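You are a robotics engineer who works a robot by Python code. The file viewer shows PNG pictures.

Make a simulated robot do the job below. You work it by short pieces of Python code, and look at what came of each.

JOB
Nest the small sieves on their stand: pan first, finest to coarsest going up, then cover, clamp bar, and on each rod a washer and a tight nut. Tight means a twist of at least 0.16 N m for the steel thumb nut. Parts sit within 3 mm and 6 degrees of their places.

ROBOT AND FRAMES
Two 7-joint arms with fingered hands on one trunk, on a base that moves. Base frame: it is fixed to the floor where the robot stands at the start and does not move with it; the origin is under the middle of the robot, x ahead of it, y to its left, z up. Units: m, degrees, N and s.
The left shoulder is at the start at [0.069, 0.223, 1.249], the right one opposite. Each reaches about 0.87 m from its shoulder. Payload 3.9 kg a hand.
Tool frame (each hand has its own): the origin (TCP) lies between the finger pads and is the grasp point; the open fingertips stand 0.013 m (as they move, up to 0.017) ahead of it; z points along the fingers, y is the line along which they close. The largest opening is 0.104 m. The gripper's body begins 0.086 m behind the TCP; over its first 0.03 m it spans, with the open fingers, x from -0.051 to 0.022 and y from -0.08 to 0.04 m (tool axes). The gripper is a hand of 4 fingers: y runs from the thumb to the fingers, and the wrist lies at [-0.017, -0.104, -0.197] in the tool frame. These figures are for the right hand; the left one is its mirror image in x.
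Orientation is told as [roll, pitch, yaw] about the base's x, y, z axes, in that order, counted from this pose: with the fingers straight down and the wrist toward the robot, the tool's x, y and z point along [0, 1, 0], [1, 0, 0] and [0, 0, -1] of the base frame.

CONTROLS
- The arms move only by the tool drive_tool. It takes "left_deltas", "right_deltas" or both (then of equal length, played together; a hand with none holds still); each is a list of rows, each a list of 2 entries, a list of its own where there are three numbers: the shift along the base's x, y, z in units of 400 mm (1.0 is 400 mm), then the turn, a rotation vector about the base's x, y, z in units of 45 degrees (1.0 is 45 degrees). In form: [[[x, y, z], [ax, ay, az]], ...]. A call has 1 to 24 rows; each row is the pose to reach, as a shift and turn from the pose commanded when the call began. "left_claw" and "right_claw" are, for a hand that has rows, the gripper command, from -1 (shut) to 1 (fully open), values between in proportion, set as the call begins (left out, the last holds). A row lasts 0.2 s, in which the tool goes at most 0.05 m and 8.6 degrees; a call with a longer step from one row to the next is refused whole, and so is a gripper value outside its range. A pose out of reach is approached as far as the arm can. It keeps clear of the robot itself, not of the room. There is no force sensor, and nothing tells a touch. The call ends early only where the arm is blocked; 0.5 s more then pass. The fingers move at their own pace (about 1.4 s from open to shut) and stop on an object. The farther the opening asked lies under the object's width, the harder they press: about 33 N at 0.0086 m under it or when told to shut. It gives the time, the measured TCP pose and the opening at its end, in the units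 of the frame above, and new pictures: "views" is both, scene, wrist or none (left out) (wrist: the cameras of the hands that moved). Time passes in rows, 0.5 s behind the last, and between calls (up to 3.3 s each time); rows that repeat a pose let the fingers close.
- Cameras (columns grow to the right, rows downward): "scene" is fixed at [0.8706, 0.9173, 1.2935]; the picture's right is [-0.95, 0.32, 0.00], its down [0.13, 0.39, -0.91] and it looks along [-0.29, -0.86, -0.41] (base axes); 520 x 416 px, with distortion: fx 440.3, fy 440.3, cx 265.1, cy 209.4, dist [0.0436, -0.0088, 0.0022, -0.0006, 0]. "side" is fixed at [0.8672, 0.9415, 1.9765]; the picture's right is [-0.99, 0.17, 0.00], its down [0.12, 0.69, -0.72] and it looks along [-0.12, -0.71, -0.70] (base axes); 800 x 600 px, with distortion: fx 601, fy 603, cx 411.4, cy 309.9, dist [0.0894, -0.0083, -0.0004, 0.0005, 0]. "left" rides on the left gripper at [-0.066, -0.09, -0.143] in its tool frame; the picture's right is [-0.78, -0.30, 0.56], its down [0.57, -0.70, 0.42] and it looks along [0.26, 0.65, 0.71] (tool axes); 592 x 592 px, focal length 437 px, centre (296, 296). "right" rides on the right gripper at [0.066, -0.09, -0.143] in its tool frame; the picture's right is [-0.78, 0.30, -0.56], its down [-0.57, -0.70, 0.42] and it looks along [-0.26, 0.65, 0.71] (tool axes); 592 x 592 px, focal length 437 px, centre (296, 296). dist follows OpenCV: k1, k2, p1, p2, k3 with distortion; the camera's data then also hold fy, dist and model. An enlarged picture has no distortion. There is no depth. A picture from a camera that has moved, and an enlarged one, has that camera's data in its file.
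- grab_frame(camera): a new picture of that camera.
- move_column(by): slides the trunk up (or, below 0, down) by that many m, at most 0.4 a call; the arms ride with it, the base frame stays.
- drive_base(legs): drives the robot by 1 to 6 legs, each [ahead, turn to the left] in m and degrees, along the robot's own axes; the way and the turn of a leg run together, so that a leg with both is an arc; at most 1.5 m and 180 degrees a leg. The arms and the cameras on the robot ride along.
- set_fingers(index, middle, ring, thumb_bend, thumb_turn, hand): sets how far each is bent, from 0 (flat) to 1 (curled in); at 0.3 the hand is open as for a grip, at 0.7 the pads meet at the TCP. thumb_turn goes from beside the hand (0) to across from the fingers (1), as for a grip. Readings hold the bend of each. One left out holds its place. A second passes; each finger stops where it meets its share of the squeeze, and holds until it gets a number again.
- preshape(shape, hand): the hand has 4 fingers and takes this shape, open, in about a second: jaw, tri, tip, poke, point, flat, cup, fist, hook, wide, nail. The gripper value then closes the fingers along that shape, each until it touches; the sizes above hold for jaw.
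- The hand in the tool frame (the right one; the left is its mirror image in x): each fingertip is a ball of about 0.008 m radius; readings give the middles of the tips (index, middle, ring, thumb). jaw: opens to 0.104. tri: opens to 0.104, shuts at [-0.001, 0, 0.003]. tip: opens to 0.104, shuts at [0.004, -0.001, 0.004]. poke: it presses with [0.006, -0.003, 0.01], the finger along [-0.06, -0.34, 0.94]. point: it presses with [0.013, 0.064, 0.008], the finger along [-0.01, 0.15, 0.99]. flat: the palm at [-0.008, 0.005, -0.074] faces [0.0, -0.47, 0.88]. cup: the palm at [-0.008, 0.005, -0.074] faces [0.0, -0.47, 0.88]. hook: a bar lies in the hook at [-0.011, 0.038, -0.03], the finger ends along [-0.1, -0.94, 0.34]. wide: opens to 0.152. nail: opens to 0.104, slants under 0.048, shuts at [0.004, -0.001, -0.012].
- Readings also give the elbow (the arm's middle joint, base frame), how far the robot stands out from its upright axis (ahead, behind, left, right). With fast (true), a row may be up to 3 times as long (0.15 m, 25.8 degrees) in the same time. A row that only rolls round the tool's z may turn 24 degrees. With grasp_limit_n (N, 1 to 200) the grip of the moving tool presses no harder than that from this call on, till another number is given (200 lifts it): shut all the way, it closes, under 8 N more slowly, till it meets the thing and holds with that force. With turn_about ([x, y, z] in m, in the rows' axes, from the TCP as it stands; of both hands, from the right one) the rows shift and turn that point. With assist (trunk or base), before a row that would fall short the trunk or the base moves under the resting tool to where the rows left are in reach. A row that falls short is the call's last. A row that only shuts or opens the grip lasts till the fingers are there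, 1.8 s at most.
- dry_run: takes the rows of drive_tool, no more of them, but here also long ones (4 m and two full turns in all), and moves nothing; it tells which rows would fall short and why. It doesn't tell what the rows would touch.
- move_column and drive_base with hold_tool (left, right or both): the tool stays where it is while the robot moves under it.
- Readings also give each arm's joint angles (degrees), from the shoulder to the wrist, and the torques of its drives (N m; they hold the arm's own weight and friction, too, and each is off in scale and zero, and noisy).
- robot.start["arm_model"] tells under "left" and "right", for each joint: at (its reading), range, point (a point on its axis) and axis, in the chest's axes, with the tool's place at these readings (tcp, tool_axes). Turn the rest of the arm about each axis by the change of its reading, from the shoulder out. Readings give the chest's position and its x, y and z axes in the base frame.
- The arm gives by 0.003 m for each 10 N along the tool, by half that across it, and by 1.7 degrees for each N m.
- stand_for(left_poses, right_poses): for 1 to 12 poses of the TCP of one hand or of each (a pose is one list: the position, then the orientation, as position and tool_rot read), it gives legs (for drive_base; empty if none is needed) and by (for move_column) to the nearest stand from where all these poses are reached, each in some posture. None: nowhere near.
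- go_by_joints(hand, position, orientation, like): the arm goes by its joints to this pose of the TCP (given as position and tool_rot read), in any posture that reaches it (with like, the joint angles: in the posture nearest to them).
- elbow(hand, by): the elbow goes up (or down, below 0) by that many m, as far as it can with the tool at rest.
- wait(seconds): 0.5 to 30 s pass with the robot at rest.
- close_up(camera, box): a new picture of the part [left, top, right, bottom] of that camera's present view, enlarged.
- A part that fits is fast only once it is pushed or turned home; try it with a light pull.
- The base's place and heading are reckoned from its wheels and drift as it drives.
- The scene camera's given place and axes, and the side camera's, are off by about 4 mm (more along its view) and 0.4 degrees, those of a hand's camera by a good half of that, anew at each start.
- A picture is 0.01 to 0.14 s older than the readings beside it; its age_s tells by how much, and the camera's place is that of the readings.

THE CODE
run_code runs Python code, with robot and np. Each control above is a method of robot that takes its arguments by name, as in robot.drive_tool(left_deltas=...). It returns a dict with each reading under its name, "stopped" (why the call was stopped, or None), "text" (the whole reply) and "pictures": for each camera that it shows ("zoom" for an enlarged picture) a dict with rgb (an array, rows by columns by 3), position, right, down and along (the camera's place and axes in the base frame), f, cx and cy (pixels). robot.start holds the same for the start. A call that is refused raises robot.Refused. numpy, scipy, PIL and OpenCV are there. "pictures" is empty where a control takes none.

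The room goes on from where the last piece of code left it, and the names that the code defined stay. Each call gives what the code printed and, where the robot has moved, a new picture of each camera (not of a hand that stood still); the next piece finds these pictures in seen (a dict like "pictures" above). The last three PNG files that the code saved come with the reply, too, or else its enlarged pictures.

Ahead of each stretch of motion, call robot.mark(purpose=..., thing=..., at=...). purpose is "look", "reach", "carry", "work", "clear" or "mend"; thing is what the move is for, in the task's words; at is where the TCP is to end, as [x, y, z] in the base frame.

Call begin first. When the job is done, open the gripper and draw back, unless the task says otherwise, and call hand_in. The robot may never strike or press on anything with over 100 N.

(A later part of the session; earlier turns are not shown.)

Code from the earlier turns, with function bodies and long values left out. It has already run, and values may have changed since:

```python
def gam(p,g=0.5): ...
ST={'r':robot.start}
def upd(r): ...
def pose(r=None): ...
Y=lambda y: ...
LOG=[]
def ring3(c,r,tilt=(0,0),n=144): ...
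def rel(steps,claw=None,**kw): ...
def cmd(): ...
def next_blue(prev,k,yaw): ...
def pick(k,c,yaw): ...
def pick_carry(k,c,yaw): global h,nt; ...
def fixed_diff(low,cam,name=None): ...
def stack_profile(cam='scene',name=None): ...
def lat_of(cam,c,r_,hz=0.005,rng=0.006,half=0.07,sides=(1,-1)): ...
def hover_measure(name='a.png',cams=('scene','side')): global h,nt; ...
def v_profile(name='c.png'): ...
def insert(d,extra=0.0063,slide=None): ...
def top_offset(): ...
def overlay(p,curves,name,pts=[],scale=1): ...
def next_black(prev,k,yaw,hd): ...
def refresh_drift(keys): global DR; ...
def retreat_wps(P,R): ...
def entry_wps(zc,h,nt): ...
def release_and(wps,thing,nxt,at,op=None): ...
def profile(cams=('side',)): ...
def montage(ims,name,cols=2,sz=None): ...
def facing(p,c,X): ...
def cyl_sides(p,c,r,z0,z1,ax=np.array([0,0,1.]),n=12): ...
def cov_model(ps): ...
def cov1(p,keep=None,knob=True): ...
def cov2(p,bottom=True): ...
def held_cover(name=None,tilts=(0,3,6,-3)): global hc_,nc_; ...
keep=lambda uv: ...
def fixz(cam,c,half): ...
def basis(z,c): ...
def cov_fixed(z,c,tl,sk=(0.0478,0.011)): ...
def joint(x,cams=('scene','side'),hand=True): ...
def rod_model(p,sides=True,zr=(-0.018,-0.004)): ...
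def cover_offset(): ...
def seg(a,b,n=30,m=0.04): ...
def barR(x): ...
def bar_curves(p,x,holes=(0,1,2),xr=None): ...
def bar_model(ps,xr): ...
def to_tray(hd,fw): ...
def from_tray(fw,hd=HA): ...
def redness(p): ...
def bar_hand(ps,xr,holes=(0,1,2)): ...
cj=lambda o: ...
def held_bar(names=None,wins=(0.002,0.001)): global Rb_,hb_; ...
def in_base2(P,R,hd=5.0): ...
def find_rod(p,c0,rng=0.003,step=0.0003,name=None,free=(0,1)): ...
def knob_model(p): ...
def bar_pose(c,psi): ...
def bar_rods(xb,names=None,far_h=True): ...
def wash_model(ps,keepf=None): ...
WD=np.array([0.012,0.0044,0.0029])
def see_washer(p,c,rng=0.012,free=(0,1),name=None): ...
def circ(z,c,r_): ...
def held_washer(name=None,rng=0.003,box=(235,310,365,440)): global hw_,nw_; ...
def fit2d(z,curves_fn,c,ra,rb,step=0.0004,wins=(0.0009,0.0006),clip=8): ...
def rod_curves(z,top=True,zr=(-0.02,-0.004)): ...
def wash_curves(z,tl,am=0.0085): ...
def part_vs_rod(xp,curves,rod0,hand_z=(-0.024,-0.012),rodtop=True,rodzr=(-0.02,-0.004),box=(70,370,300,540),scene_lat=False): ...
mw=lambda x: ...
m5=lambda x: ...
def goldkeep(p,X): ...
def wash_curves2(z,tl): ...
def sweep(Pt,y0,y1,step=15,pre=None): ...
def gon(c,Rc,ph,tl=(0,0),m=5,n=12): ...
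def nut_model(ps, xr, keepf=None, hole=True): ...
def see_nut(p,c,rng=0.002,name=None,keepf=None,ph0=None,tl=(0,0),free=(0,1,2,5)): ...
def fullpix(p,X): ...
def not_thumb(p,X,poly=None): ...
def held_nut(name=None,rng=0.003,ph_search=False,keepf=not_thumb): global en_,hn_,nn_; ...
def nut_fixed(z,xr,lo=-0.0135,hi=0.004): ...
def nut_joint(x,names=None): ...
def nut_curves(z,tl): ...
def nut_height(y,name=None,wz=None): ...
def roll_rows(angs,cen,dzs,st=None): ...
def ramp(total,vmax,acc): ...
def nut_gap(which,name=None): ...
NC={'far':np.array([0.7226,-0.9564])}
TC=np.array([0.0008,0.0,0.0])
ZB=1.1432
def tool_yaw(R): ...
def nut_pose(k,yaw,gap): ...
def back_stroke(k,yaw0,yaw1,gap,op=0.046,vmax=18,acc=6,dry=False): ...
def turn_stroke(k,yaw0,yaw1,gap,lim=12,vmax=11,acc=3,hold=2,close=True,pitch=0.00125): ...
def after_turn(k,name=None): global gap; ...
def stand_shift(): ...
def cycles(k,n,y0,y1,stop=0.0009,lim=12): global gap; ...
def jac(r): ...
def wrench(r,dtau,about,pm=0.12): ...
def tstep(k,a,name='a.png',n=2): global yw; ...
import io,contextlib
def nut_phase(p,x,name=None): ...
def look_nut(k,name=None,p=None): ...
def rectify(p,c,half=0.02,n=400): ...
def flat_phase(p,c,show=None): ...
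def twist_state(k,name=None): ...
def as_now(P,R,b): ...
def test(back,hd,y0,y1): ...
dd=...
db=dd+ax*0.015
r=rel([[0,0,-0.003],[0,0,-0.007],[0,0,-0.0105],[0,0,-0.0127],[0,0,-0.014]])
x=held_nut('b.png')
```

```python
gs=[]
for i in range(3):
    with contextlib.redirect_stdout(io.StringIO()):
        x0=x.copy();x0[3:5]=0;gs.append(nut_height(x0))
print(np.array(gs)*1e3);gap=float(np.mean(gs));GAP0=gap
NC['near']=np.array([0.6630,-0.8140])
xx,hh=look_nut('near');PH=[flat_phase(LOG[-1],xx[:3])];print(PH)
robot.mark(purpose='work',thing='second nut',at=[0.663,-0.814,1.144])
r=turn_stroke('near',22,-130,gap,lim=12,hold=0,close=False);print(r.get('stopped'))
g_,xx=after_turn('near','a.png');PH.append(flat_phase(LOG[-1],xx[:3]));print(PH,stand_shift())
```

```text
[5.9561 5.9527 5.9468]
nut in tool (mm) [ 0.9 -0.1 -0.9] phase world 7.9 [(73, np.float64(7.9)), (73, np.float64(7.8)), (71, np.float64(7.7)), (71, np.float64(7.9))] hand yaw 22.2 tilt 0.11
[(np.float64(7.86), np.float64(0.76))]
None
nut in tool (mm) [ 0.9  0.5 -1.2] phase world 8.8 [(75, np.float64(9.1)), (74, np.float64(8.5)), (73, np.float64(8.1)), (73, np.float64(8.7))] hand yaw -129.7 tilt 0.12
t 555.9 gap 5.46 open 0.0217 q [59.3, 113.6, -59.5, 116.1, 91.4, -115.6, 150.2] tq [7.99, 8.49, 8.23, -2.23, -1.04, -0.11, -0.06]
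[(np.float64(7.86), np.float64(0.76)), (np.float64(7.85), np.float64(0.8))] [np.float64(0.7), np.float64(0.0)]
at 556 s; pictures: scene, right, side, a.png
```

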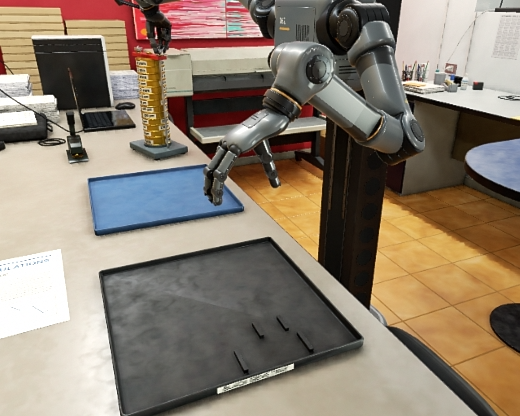

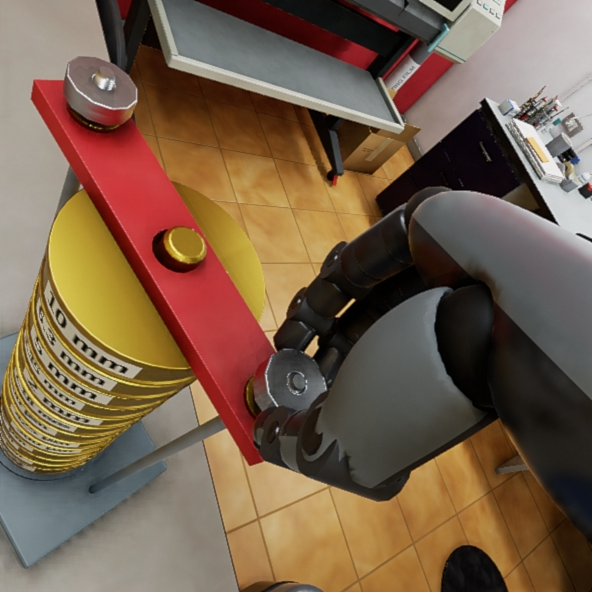

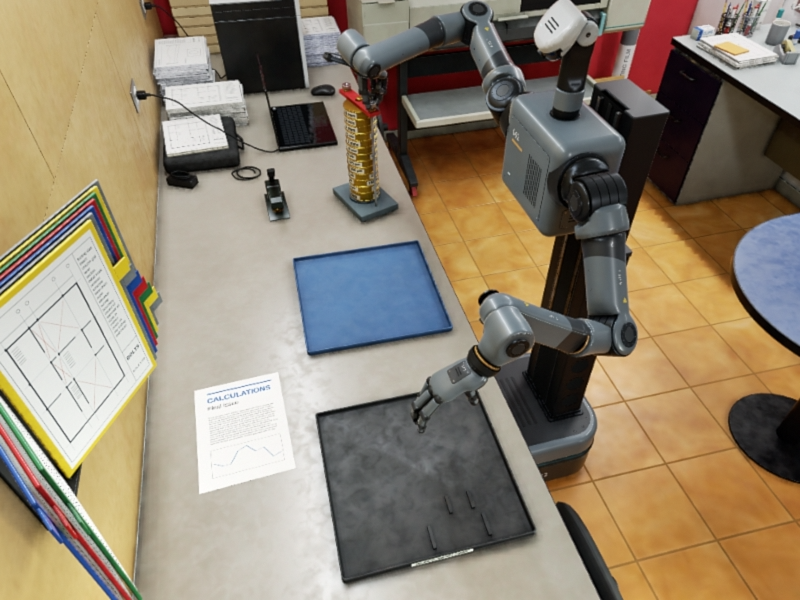

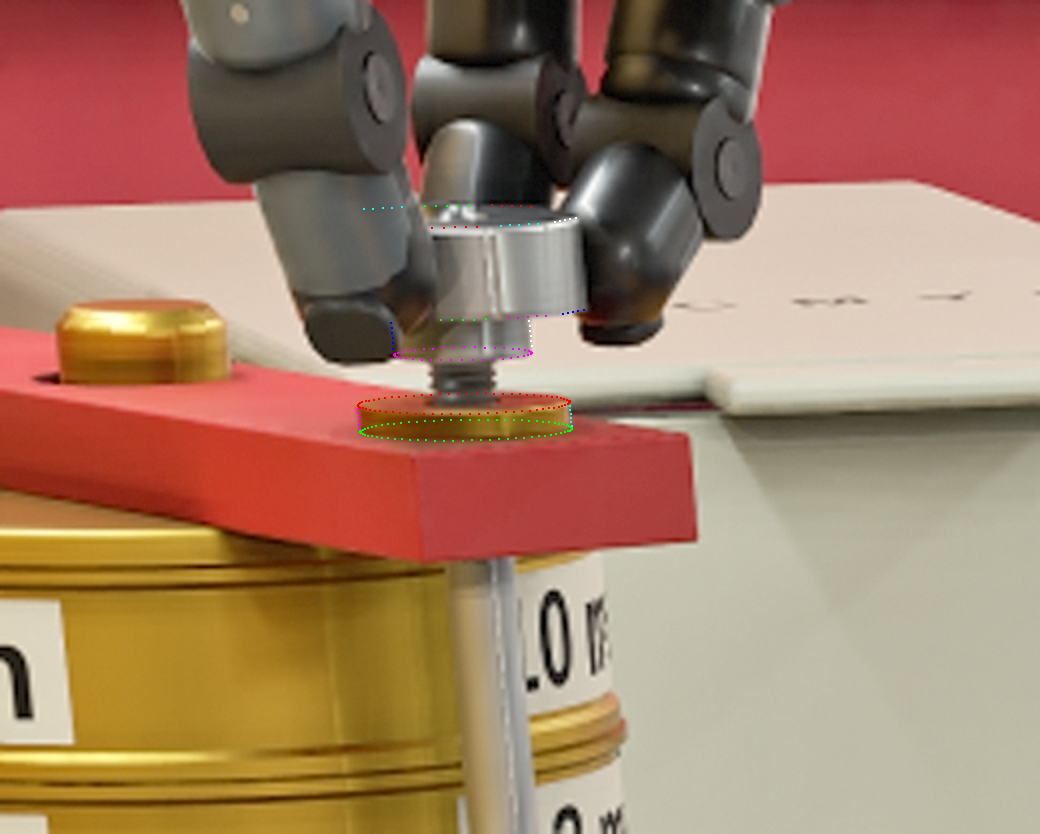

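```python
TURN=150.0;PHL=7.85;gap=GAP0-TURN/360*0.00125
def cyc(k,n,y0,y1,yfrom=None,lim=12):
    global gap,TURN,PHL
    for i in range(n):
        r=back_stroke(k,y1 if (yfrom is None or i) else yfrom,y0,gap)
        if r.get('stopped'):print(r['stopped']);return
        x,hh=look_nut(k);p0=flat_phase(LOG[-1],x[:3]);print('   open phase',p0)
        if np.linalg.norm(hh[:2])>0.0035 or abs(hh[2]+0.0012)>0.003:print('off centre');return
        r=turn_stroke(k,y0,y1,gap,lim)
        if r.get('stopped'):print(r['stopped']);return
        g_,x=after_turn(k,'a.png');ph=flat_phase(LOG[-1],x[:3]);e=abs(y1-y0)-6;d=e+((PHL-ph[0]-e+15)%30-15);TURN+=d;PHL=ph[0]
        exp=GAP0-TURN/360*0.00125;ss=stand_shift();print('   phase',ph,'turned %.1f total %.1f expected gap %.2f'%(d,TURN,exp*1e3),'stand',ss);gap=exp
        if abs(g_-exp)>0.0004 or abs(ss[0]-0.6)>0.7:print('check');return
cyc('near',3,80,-130)
```

```text
nut in tool (mm) [ 3.3 -0.5 -2.2] phase world 8.3 [(79, np.float64(8.0)), (79, np.float64(8.4)), (78, np.float64(8.3)), (78, np.float64(8.3))] hand yaw 80.4 tilt 0.22
   open phase (np.float64(8.06), np.float64(0.43))
nut in tool (mm) [ 2.4  0.3 -1.8] phase world 9.4 [(71, np.float64(9.6)), (69, np.float64(8.0)), (68, np.float64(9.3)), (68, np.float64(10.2))] hand yaw -130.1 tilt 0.25
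t 566.5 gap 4.78 open 0.0193 q [55.2, 113.6, -55.6, 115.9, 92.0, -115.5, 150.6] tq [8.91, 9.1, 10.19, -3.79, -2.61, 0.36, 0.21]
   phase (np.float64(8.57), np.float64(0.78)) turned 209.3 total 359.3 expected gap 4.70 stand [np.float64(0.7), np.float64(0.0)]
nut in tool (mm) [ 2.6 -0.7 -1.2] phase world 8.8 [(70, np.float64(8.6)), (69, np.float64(8.8)), (68, np.float64(8.8)), (68, np.float64(9.0))] hand yaw 80.3 tilt 0.05
   open phase (np.float64(9.64), np.float64(0.55))
nut in tool (mm) [ 1.7  0.6 -1.2] phase world 12.5 [(65, np.float64(13.1)), (64, np.float64(11.1)), (63, np.float64(12.1)), (62, np.float64(12.2))] hand yaw -129.7 tilt 0.37
t 576.9 gap 3.93 open 0.0207 q [56.1, 113.6, -56.7, 116.2, 91.5, -115.2, 150.4] tq [9.1, 9.15, 9.92, -3.41, -2.06, 0.09, 0.17]
   phase (np.float64(11.43), np.float64(0.73)) turned 207.1 total 566.4 expected gap 3.99 stand [np.float64(0.7), np.float64(0.0)]
nut in tool (mm) [ 2.6 -0.1 -1.9] phase world 11.9 [(69, np.float64(12.0)), (67, np.float64(11.9)), (66, np.float64(12.0)), (65, np.float64(11.8))] hand yaw 80.2 tilt 0.45
   open phase (np.float64(11.6), np.float64(0.55))
nut in tool (mm) [ 2.3  1.  -0.7] phase world 19.4 [(53, np.float64(18.4)), (52, np.float64(19.6)), (52, np.float64(19.6)), (50, np.float64(19.4))] hand yaw -129.8 tilt 0.28
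t 587.3 gap -0.04 open 0.0188 q [56.4, 113.6, -57.1, 116.2, 91.6, -115.4, 150.4] tq [8.87, 9.01, 10.08, -3.88, -2.53, 0.26, 0.28]
   phase (np.float64(18.58), np.float64(0.76)) turned 202.8 total 769.3 expected gap 3.28 stand [np.float64(0.7), np.float64(0.0)]
check
at 587 s; pictures: scene, side, a.png
```

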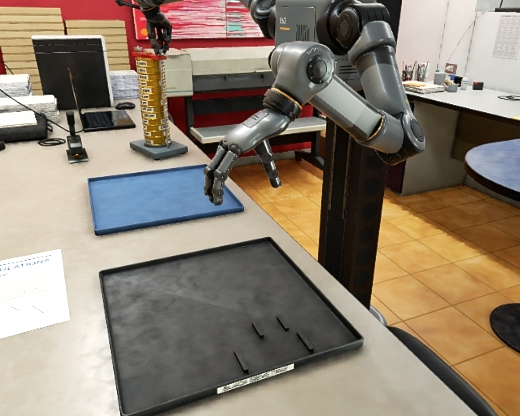

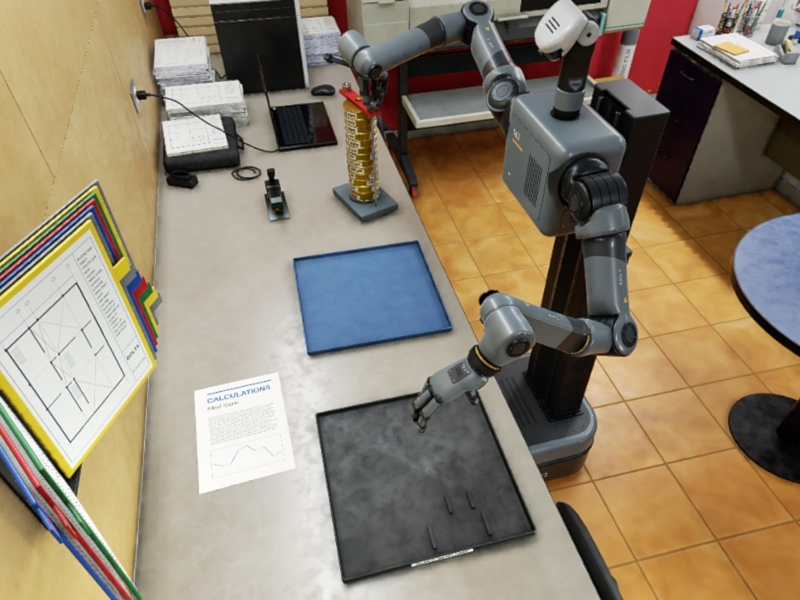

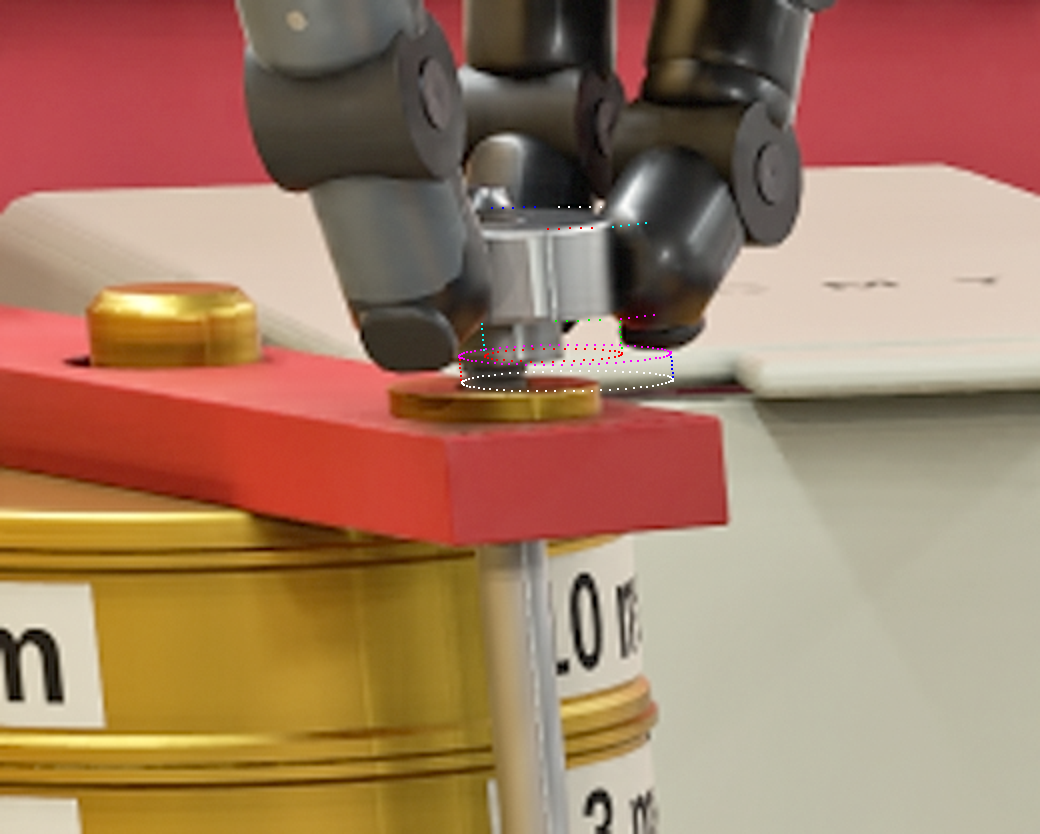

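```python
def nut_pose(k,yaw,gap):
    R=Y(yaw);c=NC[k]+(np.array([-0.0016,-0.0001])*np.clip((yaw-22)/58,0,1) if k=='near' else 0);return np.r_[c,ZB+gap]-R@TC,R
def gap_near(name=None):
    y=np.array([0.6623,-0.8149,1.1313+0.015+gap+0.0008,0,0,np.radians(PHL)])
    z=fixz('scene',np.array([0.6623,-0.8149,1.150])-[-0.008,0,0.018],0.024);f=nut_fixed(z,y);s,c1,n1=fit2d(z,lambda c:f(y),y[:3],(0.0038,0.0062),(0.0005,0.0045),0.0002)
    e1,e2,v=basis(z,y[:3]);cw_=np.r_[y[:2],1.1313]
    def wc(c):
        X=ring3(c,WD[0],n=72);fc=facing(z,c,X);return [(z,X,lambda uv,X,k=fc>0.1:k,True),(z,X-[0,0,WD[2]],lambda uv,X,k=fc>0.1:k,True)]+[(z,X,None,False) for X in cyl_sides(z,c,WD[0],-0.0026,-0.0004,n=6)]
    s2,c2,n2=fit2d(z,wc,cw_,(0.004,0.0065),(0.002,0.004),0.0002)
    g=(y[2]-0.015-1.1313)+(s[1]-s2[1])/e2[2];print('gap hub-washer %.2f mm'%(g*1e3),s,s2,n1,n2)
    if name:overlay(gam(z,0.7),c1+c2,name,scale=2)
    return g
def after_turn(k,name=None):
    r=ST['r'];x,hh=look_nut(k);g_=gap_near(name)
    print('t',r['clock'],'open',r['right_opening'],'q',r['right_joint angles'],'tq',r['right_joint torques']);return g_,x
g_=gap_near('b.png')
if abs(g_-gap)<0.0003:cyc('near',2,80,-130)
```

```text
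gap hub-washer 3.11 mm [0.0048 0.0021] [0.0053 0.003 ] 45 75
nut in tool (mm) [ 1.6  1.2 -1.2] phase world 19.5 [(63, np.float64(20.0)), (61, np.float64(19.2)), (61, np.float64(19.5)), (60, np.float64(17.4))] hand yaw 80.1 tilt 0.06
   open phase (np.float64(18.47), np.float64(0.46))
nut in tool (mm) [ 1.5  1.8 -0.7] phase world 16.7 [(57, np.float64(14.8)), (53, np.float64(16.9)), (53, np.float64(17.5)), (52, np.float64(17.7))] hand yaw -129.9 tilt 0.17
gap hub-washer 2.42 mm [0.0049 0.0015] [0.0053 0.0031] 48 73
t 598.2 open 0.0216 q [54.5, 113.7, -55.2, 116.0, 91.8, -114.8, 150.5] tq [8.65, 10.37, 9.46, -4.42, -2.64, -0.25, 0.29]
   phase (np.float64(15.98), np.float64(0.76)) turned 212.6 total 981.9 expected gap 2.54 stand [np.float64(0.7), np.float64(0.0)]
nut in tool (mm) [ 0.7  0.5 -1.4] phase world 16.1 [(55, np.float64(14.2)), (54, np.float64(16.4)), (53, np.float64(16.7)), (53, np.float64(17.0))] hand yaw 80.2 tilt 0.37
   open phase (np.float64(15.28), np.float64(0.57))
nut in tool (mm) [ 0.2  1.6 -0.2] phase world 22.9 [(50, np.float64(23.8)), (50, np.float64(22.4)), (50, np.float64(22.8)), (48, np.float64(21.8))] hand yaw -129.7 tilt 0.05
gap hub-washer 1.85 mm [0.0048 0.0015] [0.0053 0.0029] 49 74
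t 608.8 open 0.0206 q [55.0, 113.7, -55.8, 116.1, 91.6, -114.8, 150.4] tq [8.28, 9.2, 8.48, -2.71, -1.66, -0.37, 0.03]
   phase (np.float64(21.78), np.float64(0.77)) turned 204.2 total 1186.1 expected gap 1.83 stand [np.float64(0.7), np.float64(0.0)]
at 609 s; pictures: scene, side, b.png, a.png
```

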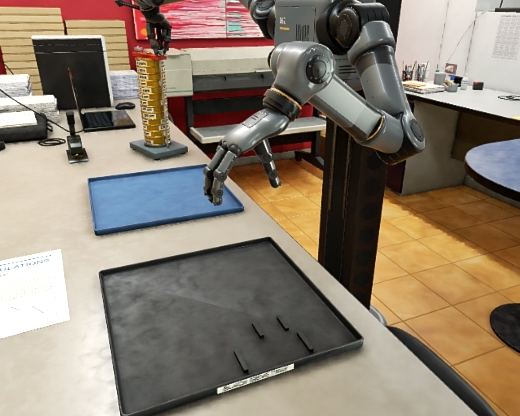

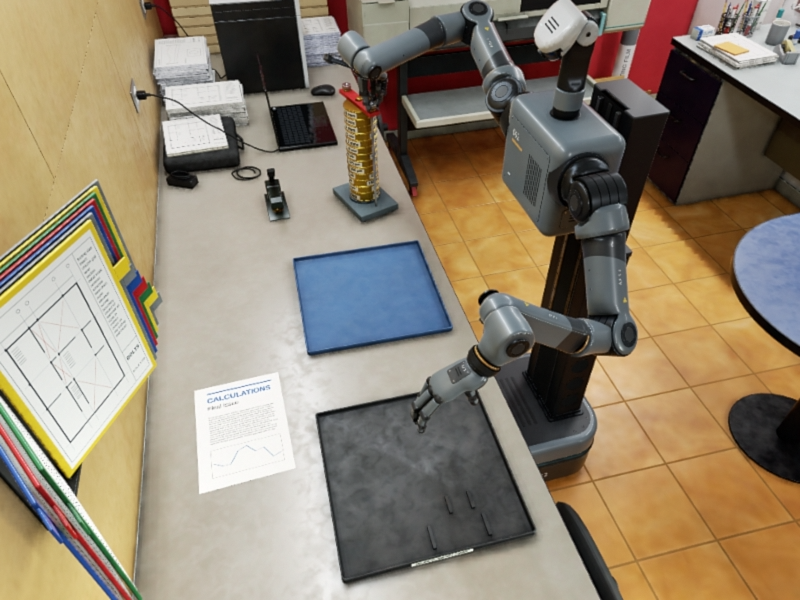

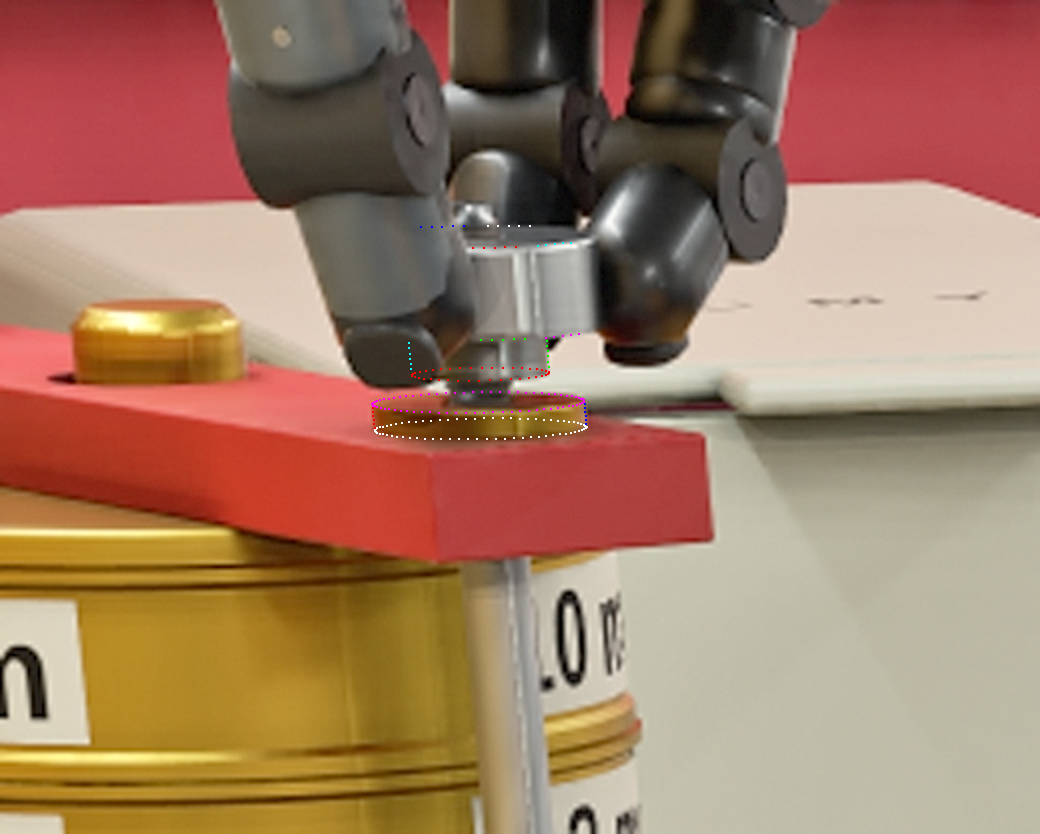

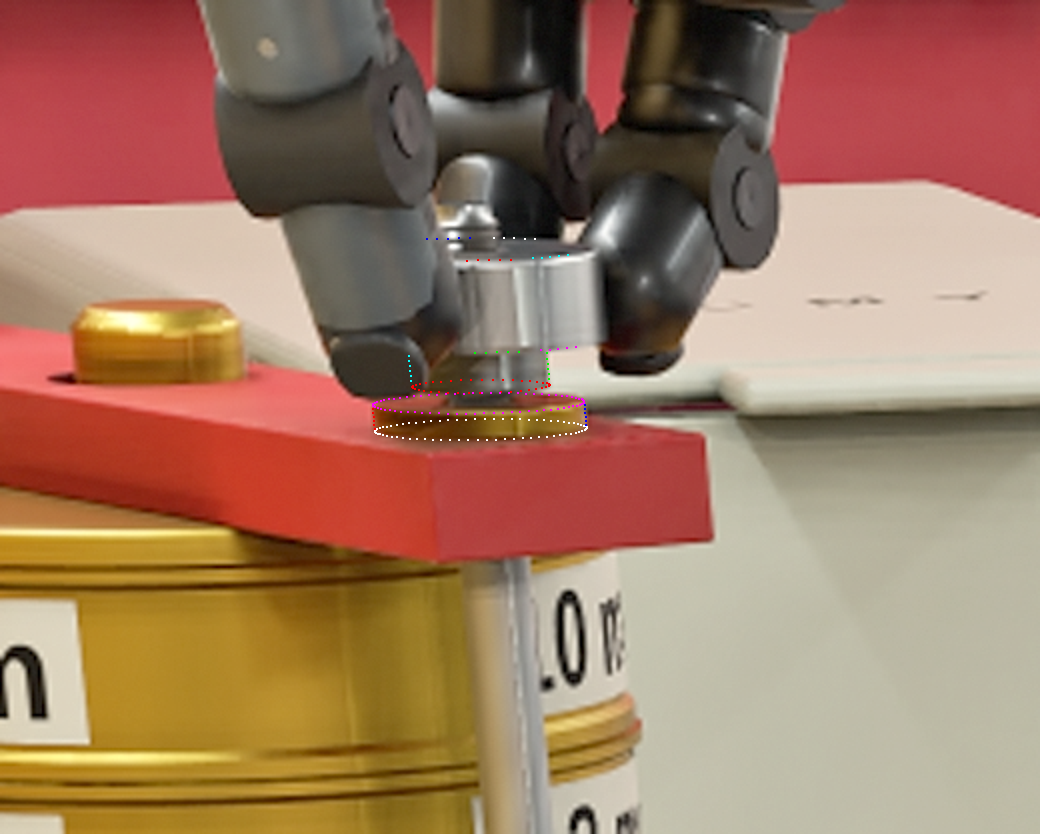

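```python
cyc('near',1,80,-115,yfrom=-130)
```

```text
nut in tool (mm) [ 0.7 -0.4 -1. ] phase world 21.7 [(61, np.float64(22.5)), (57, np.float64(21.8)), (56, np.float64(21.7)), (54, np.float64(21.0))] hand yaw 80.1 tilt 0.41
   open phase (np.float64(20.45), np.float64(0.41))
nut in tool (mm) [0.2 0.7 0.8] phase world 10.2 [(56, np.float64(10.2)), (55, np.float64(9.8)), (52, np.float64(11.8)), (50, np.float64(9.7))] hand yaw -115.0 tilt 0.32
gap hub-washer 1.14 mm [0.005  0.0014] [0.0052 0.0029] 37 74
t 619.3 open 0.0182 q [53.2, 119.2, -56.0, 122.2, 86.5, -106.4, 137.8] tq [8.17, 8.87, 9.89, -3.78, -2.1, 0.1, 0.17]
   phase (np.float64(9.42), np.float64(0.78)) turned 192.4 total 1378.4 expected gap 1.17 stand [np.float64(0.7), np.float64(0.0)]
at 619 s; pictures: scene, right, side, a.png
```

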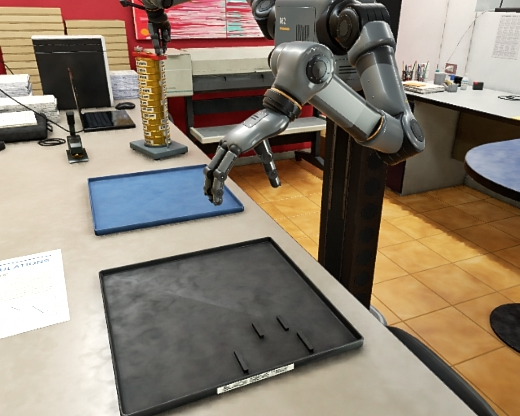

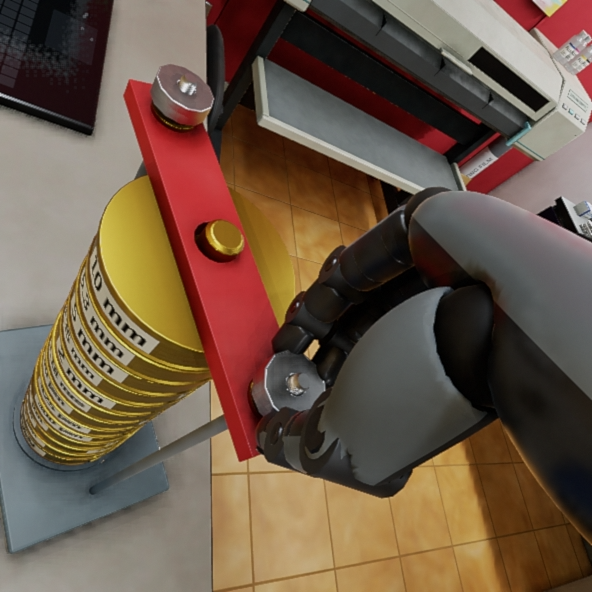

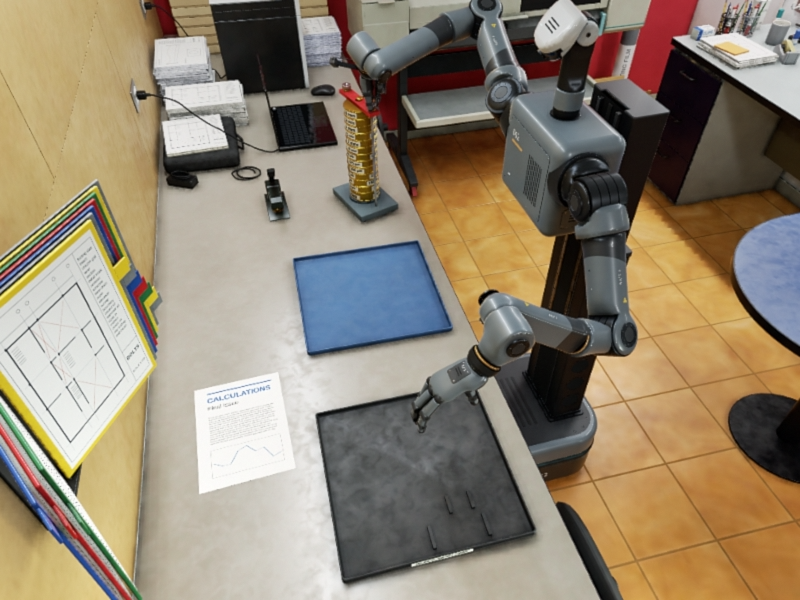

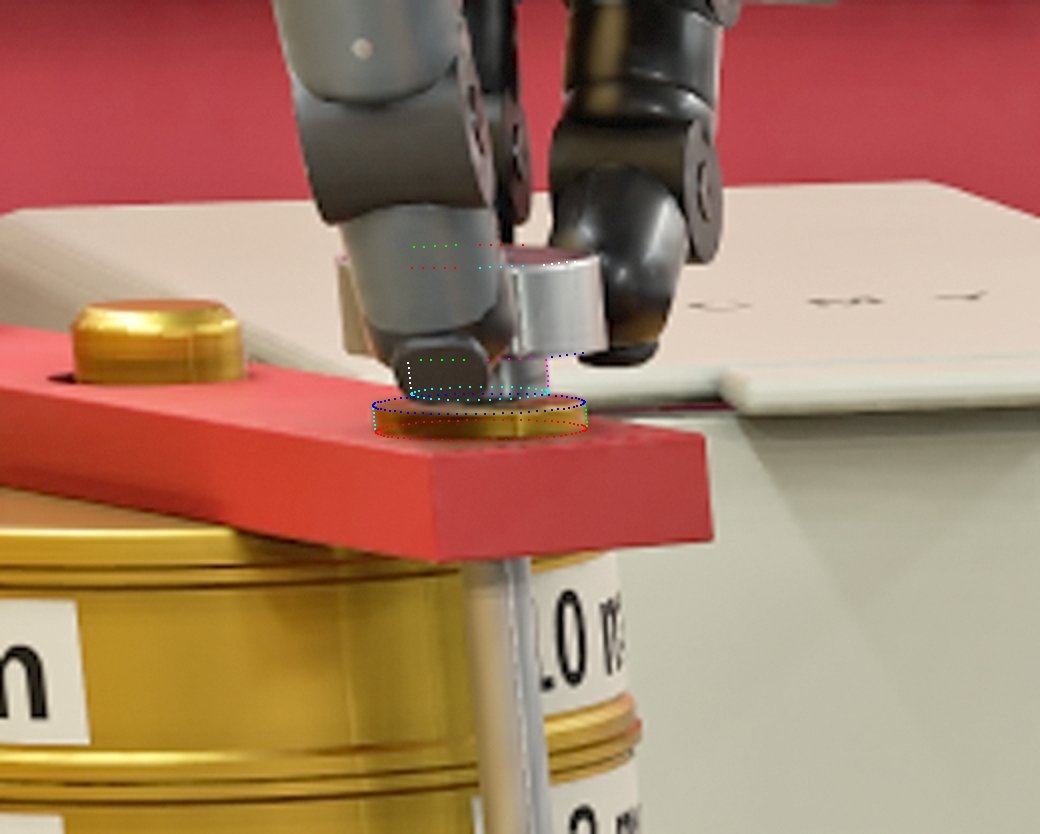

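```python
yw=24.4
r=back_stroke('near',-115,yw,gap);print(r.get('stopped'))
OPEN0=dict(ST['r']);x,hh=look_nut('near','a.png');print(flat_phase(LOG[-1],x[:3]),OPEN0['right_joint torques'],OPEN0['right_joint angles'],OPEN0['right_fingertips'])
```

```text
None
nut in tool (mm) [ 2.5 -1.3 -1.7] phase world 9.1 [(54, np.float64(9.1)), (53, np.float64(9.1)), (52, np.float64(9.1)), (51, np.float64(9.3))] hand yaw 24.4 tilt 0.36
(np.float64(9.44), np.float64(0.64)) [2.61, 1.1, 9.98, -2.44, -0.53, 0.57, 0.0] [86.7, 138.5, -89.2, 112.7, 128.4, -58.1, -35.2] [[0.0105, 0.0311, 0.0042], [-0.0114, 0.0308, 0.0041], [-0.0297, -0.0067, -0.0547], [0.0003, -0.0321, 0.0031]]
at 623 s; pictures: scene, right, side, a.png
```

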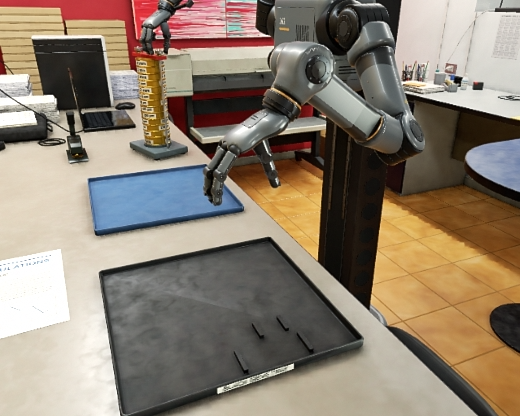

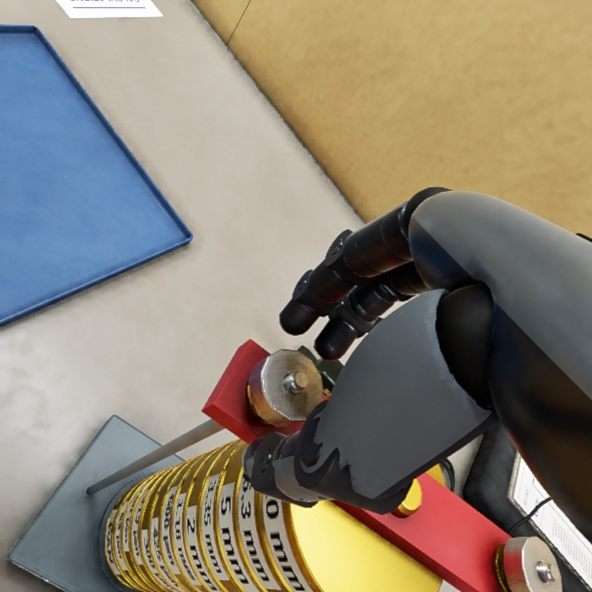

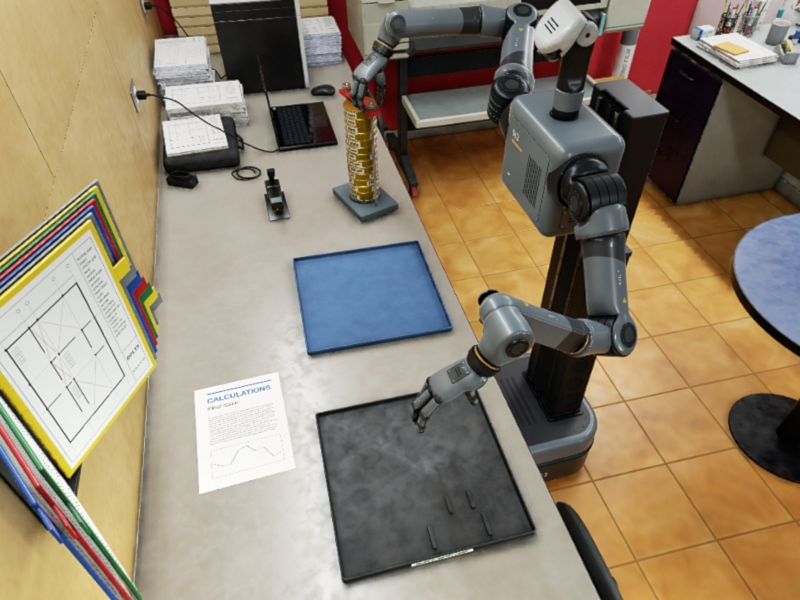

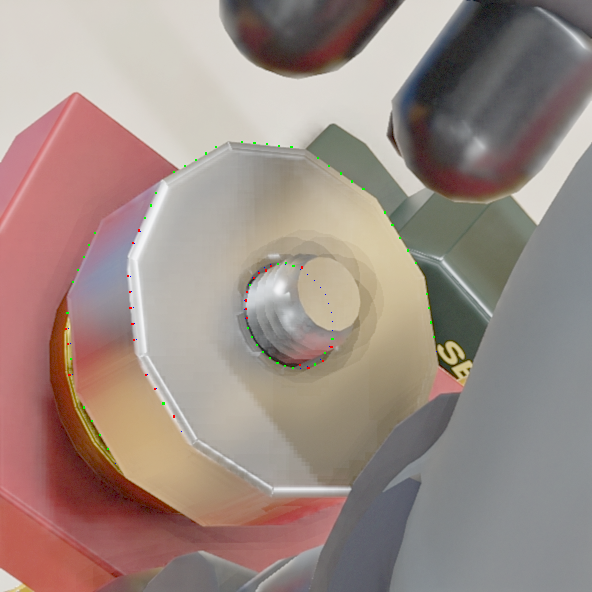

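```python
sh=Y(yw)@np.array([0.0014,-0.0008,0]);P0_=nut_pose('near',yw,gap)[0]
angs=np.r_[np.zeros(4),ramp(-50,9,3)]
rows=[[list(map(float,(nut_pose('near',yw+a,gap+a/360*0.00125)[0]-P0_+sh)/0.4)),[0.0,0.0,float(a/45)]] for a in angs]
print(len(rows),robot.dry_run(right_deltas=rows)['text'].split('\n')[0])
r=upd(robot.drive_tool(right_deltas=rows,right_claw=-1.0,grasp_limit_n=200));print(r.get('stopped'));yw-=50;gap-=50/360*0.00125
_=twist_state('near','a.png');gap_near('b.png');FREE0=dict(ST['r']);print(r['right_joint angles'])
```

```text
12 every row is in reach
None
  phase (np.float64(27.08), np.float64(0.48)) fit 28.5 nut in tool [ 0.7 -0.3 -1.6] hand yaw -25.3
  tips [[8.2, 17.1, 3.1], [-11.2, 15.2, 4.5], [-2.8, -19.0, 1.7]] open 0.0147 tq [2.75, 3.91, 8.55, -1.91, -0.64, 0.68, 0.12]
  force in tool [-0.4 -0.5  0.2] twist (clockwise) 0.145 +- 0.09 stand [np.float64(0.7), np.float64(0.0)]
gap hub-washer 0.74 mm [0.0053 0.002 ] [0.0053 0.0031] 58 74
[68.7, 146.7, -80.9, 133.9, 87.0, -43.7, 43.2]
at 626 s; pictures: scene, right, side, a.png, b.png
```

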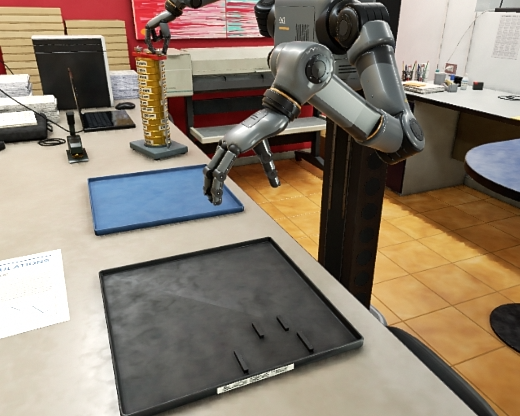

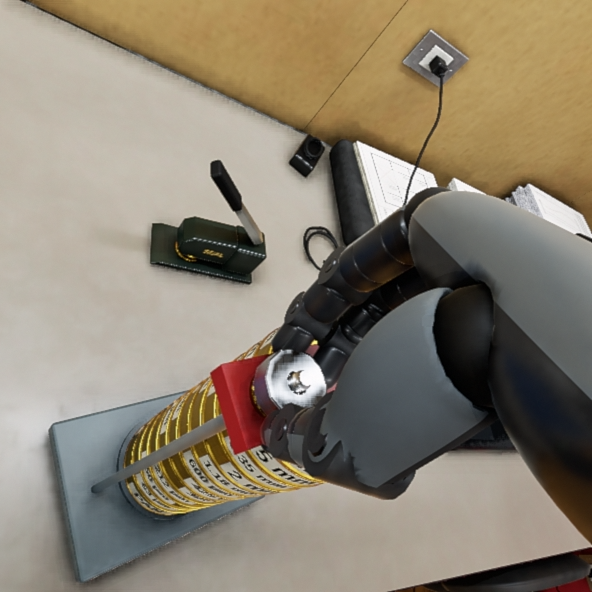

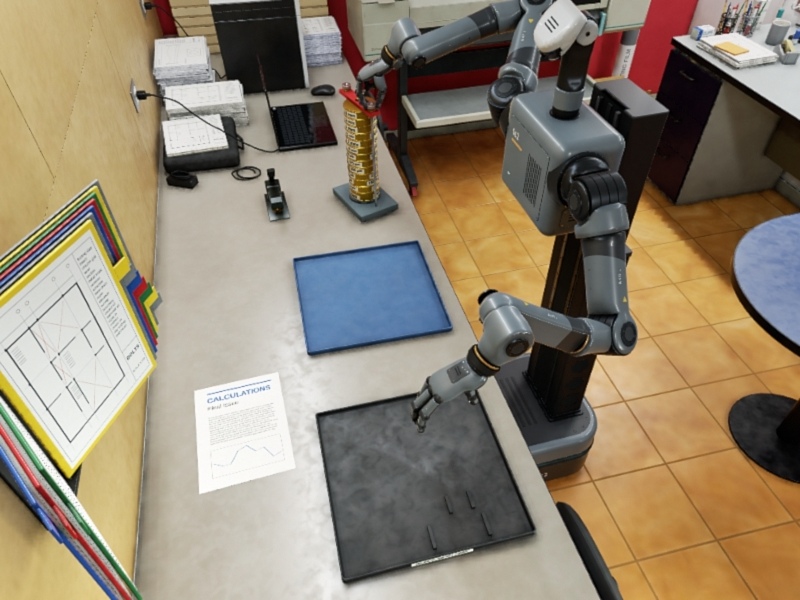

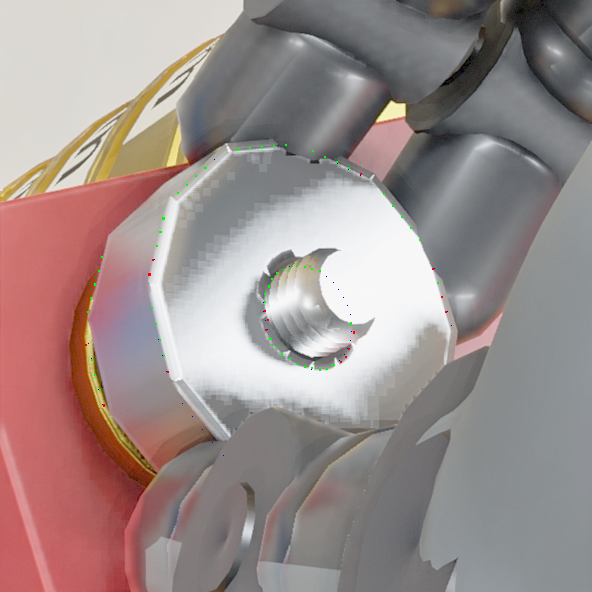

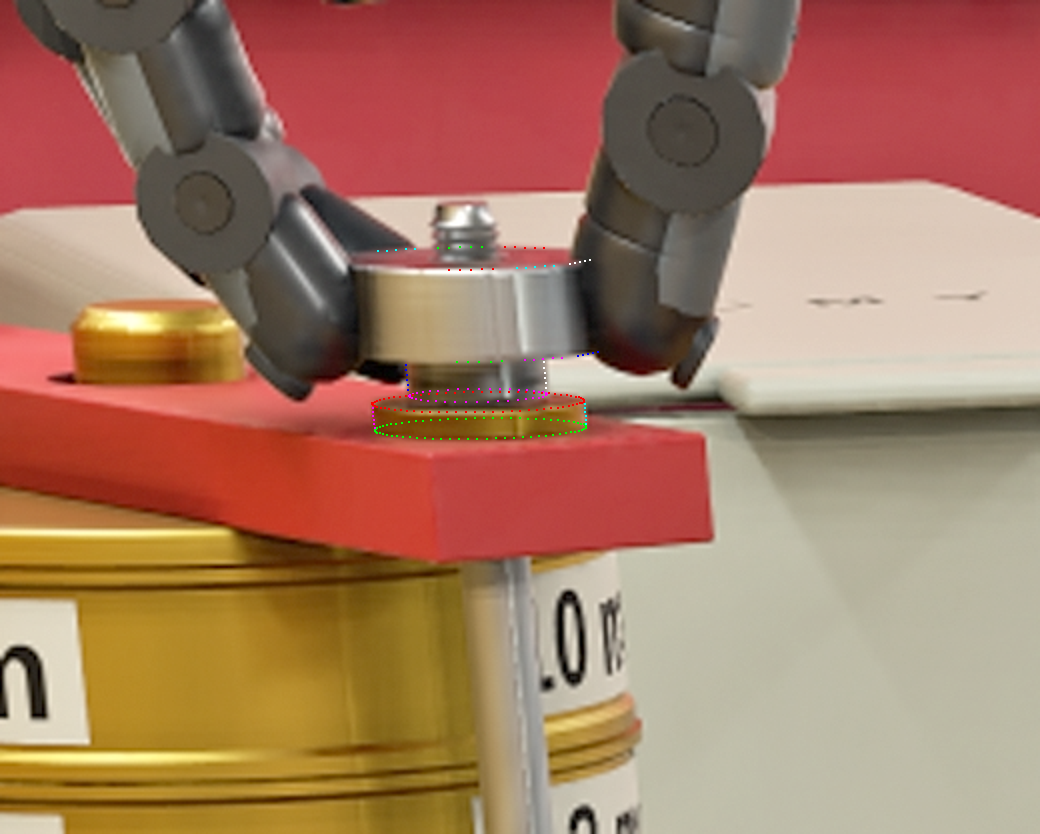

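```python
OPEN0=FREE0
_=tstep('near',12,'a.png',n=2);print(ST['r']['right_joint angles'])
```

```text
yaw commanded -37.6
  phase (np.float64(19.17), np.float64(0.61)) fit 4.9 nut in tool [-0.1  0.2 -0.5] hand yaw -37.2
  tips [[8.2, 17.1, 3.1], [-11.2, 15.2, 4.5], [-2.8, -19.0, 1.7]] open 0.0147 tq [2.42, 5.92, 8.35, -3.65, -0.96, -0.04, 0.13]
  force in tool [-3.7 -0.3 -1.8] twist (clockwise) 0.162 +- 0.08 stand [np.float64(0.7), np.float64(0.0)]
[65.4, 145.9, -78.4, 136.0, 78.8, -48.8, 61.7]
at 627 s; pictures: scene, right, side, a.png
```

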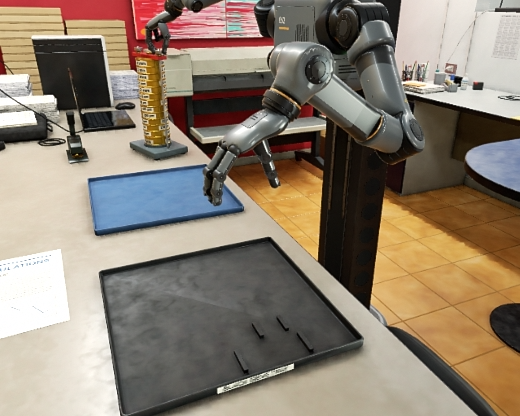

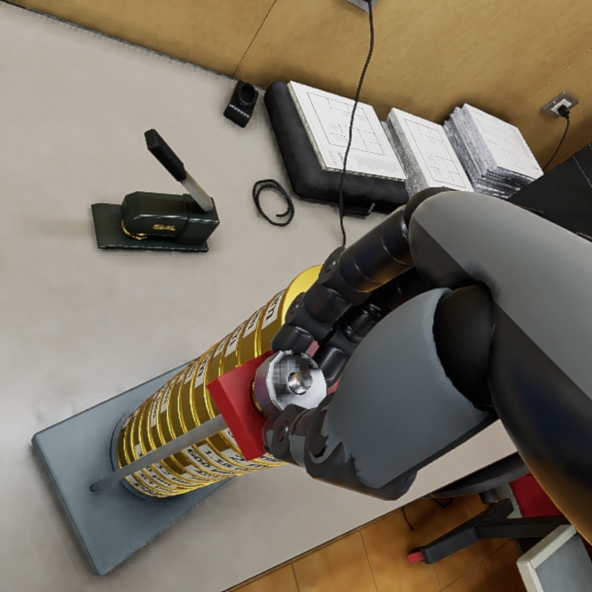

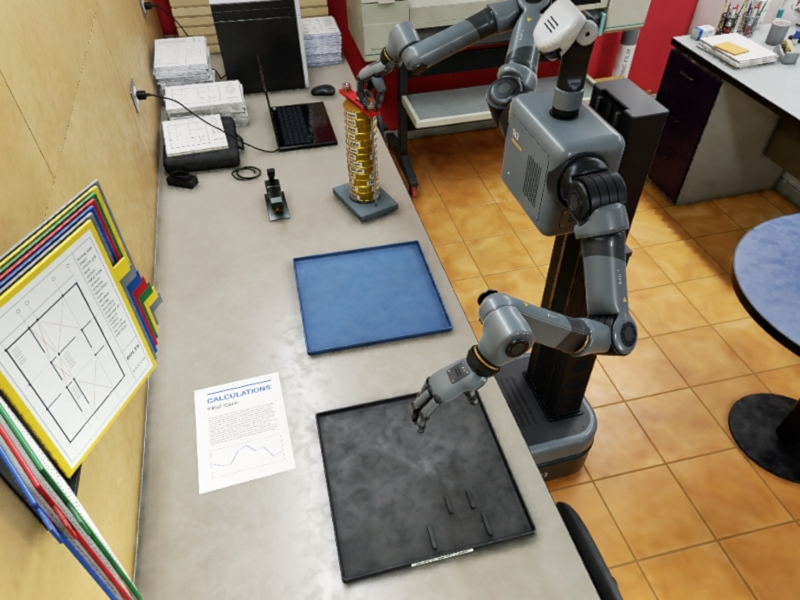

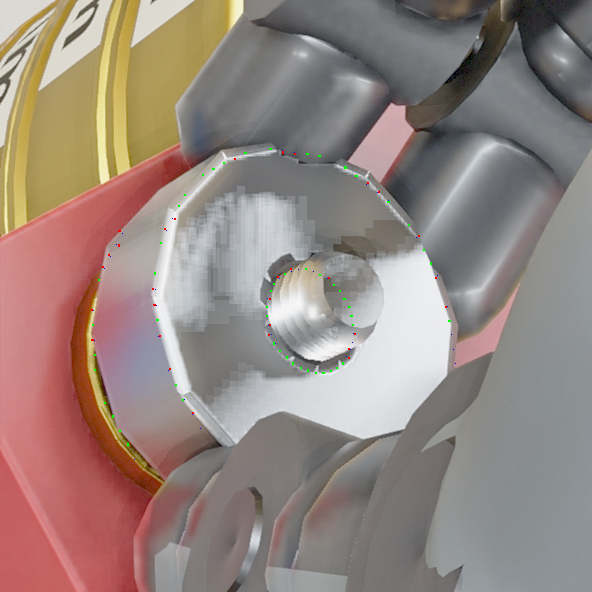

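```python
_=tstep('near',9,'a.png',n=2);print(ST['r']['right_joint angles'])
```

```text
yaw commanded -46.6
  phase (np.float64(9.33), np.float64(0.58)) fit 12.0 nut in tool [ 1.  -1.  -2.4] hand yaw -46.2
  tips [[8.2, 17.1, 3.1], [-11.2, 15.2, 4.5], [-1.5, -19.0, 2.0]] open 0.0142 tq [2.97, 5.42, 8.57, -2.75, -0.84, 0.17, 0.19]
  force in tool [-2.2 -0.9 -2.2] twist (clockwise) 0.176 +- 0.08 stand [np.float64(0.7), np.float64(0.0)]
[63.7, 144.5, -76.5, 136.9, 75.2, -54.1, 73.7]
at 627 s; pictures: scene, right, side, a.png
```

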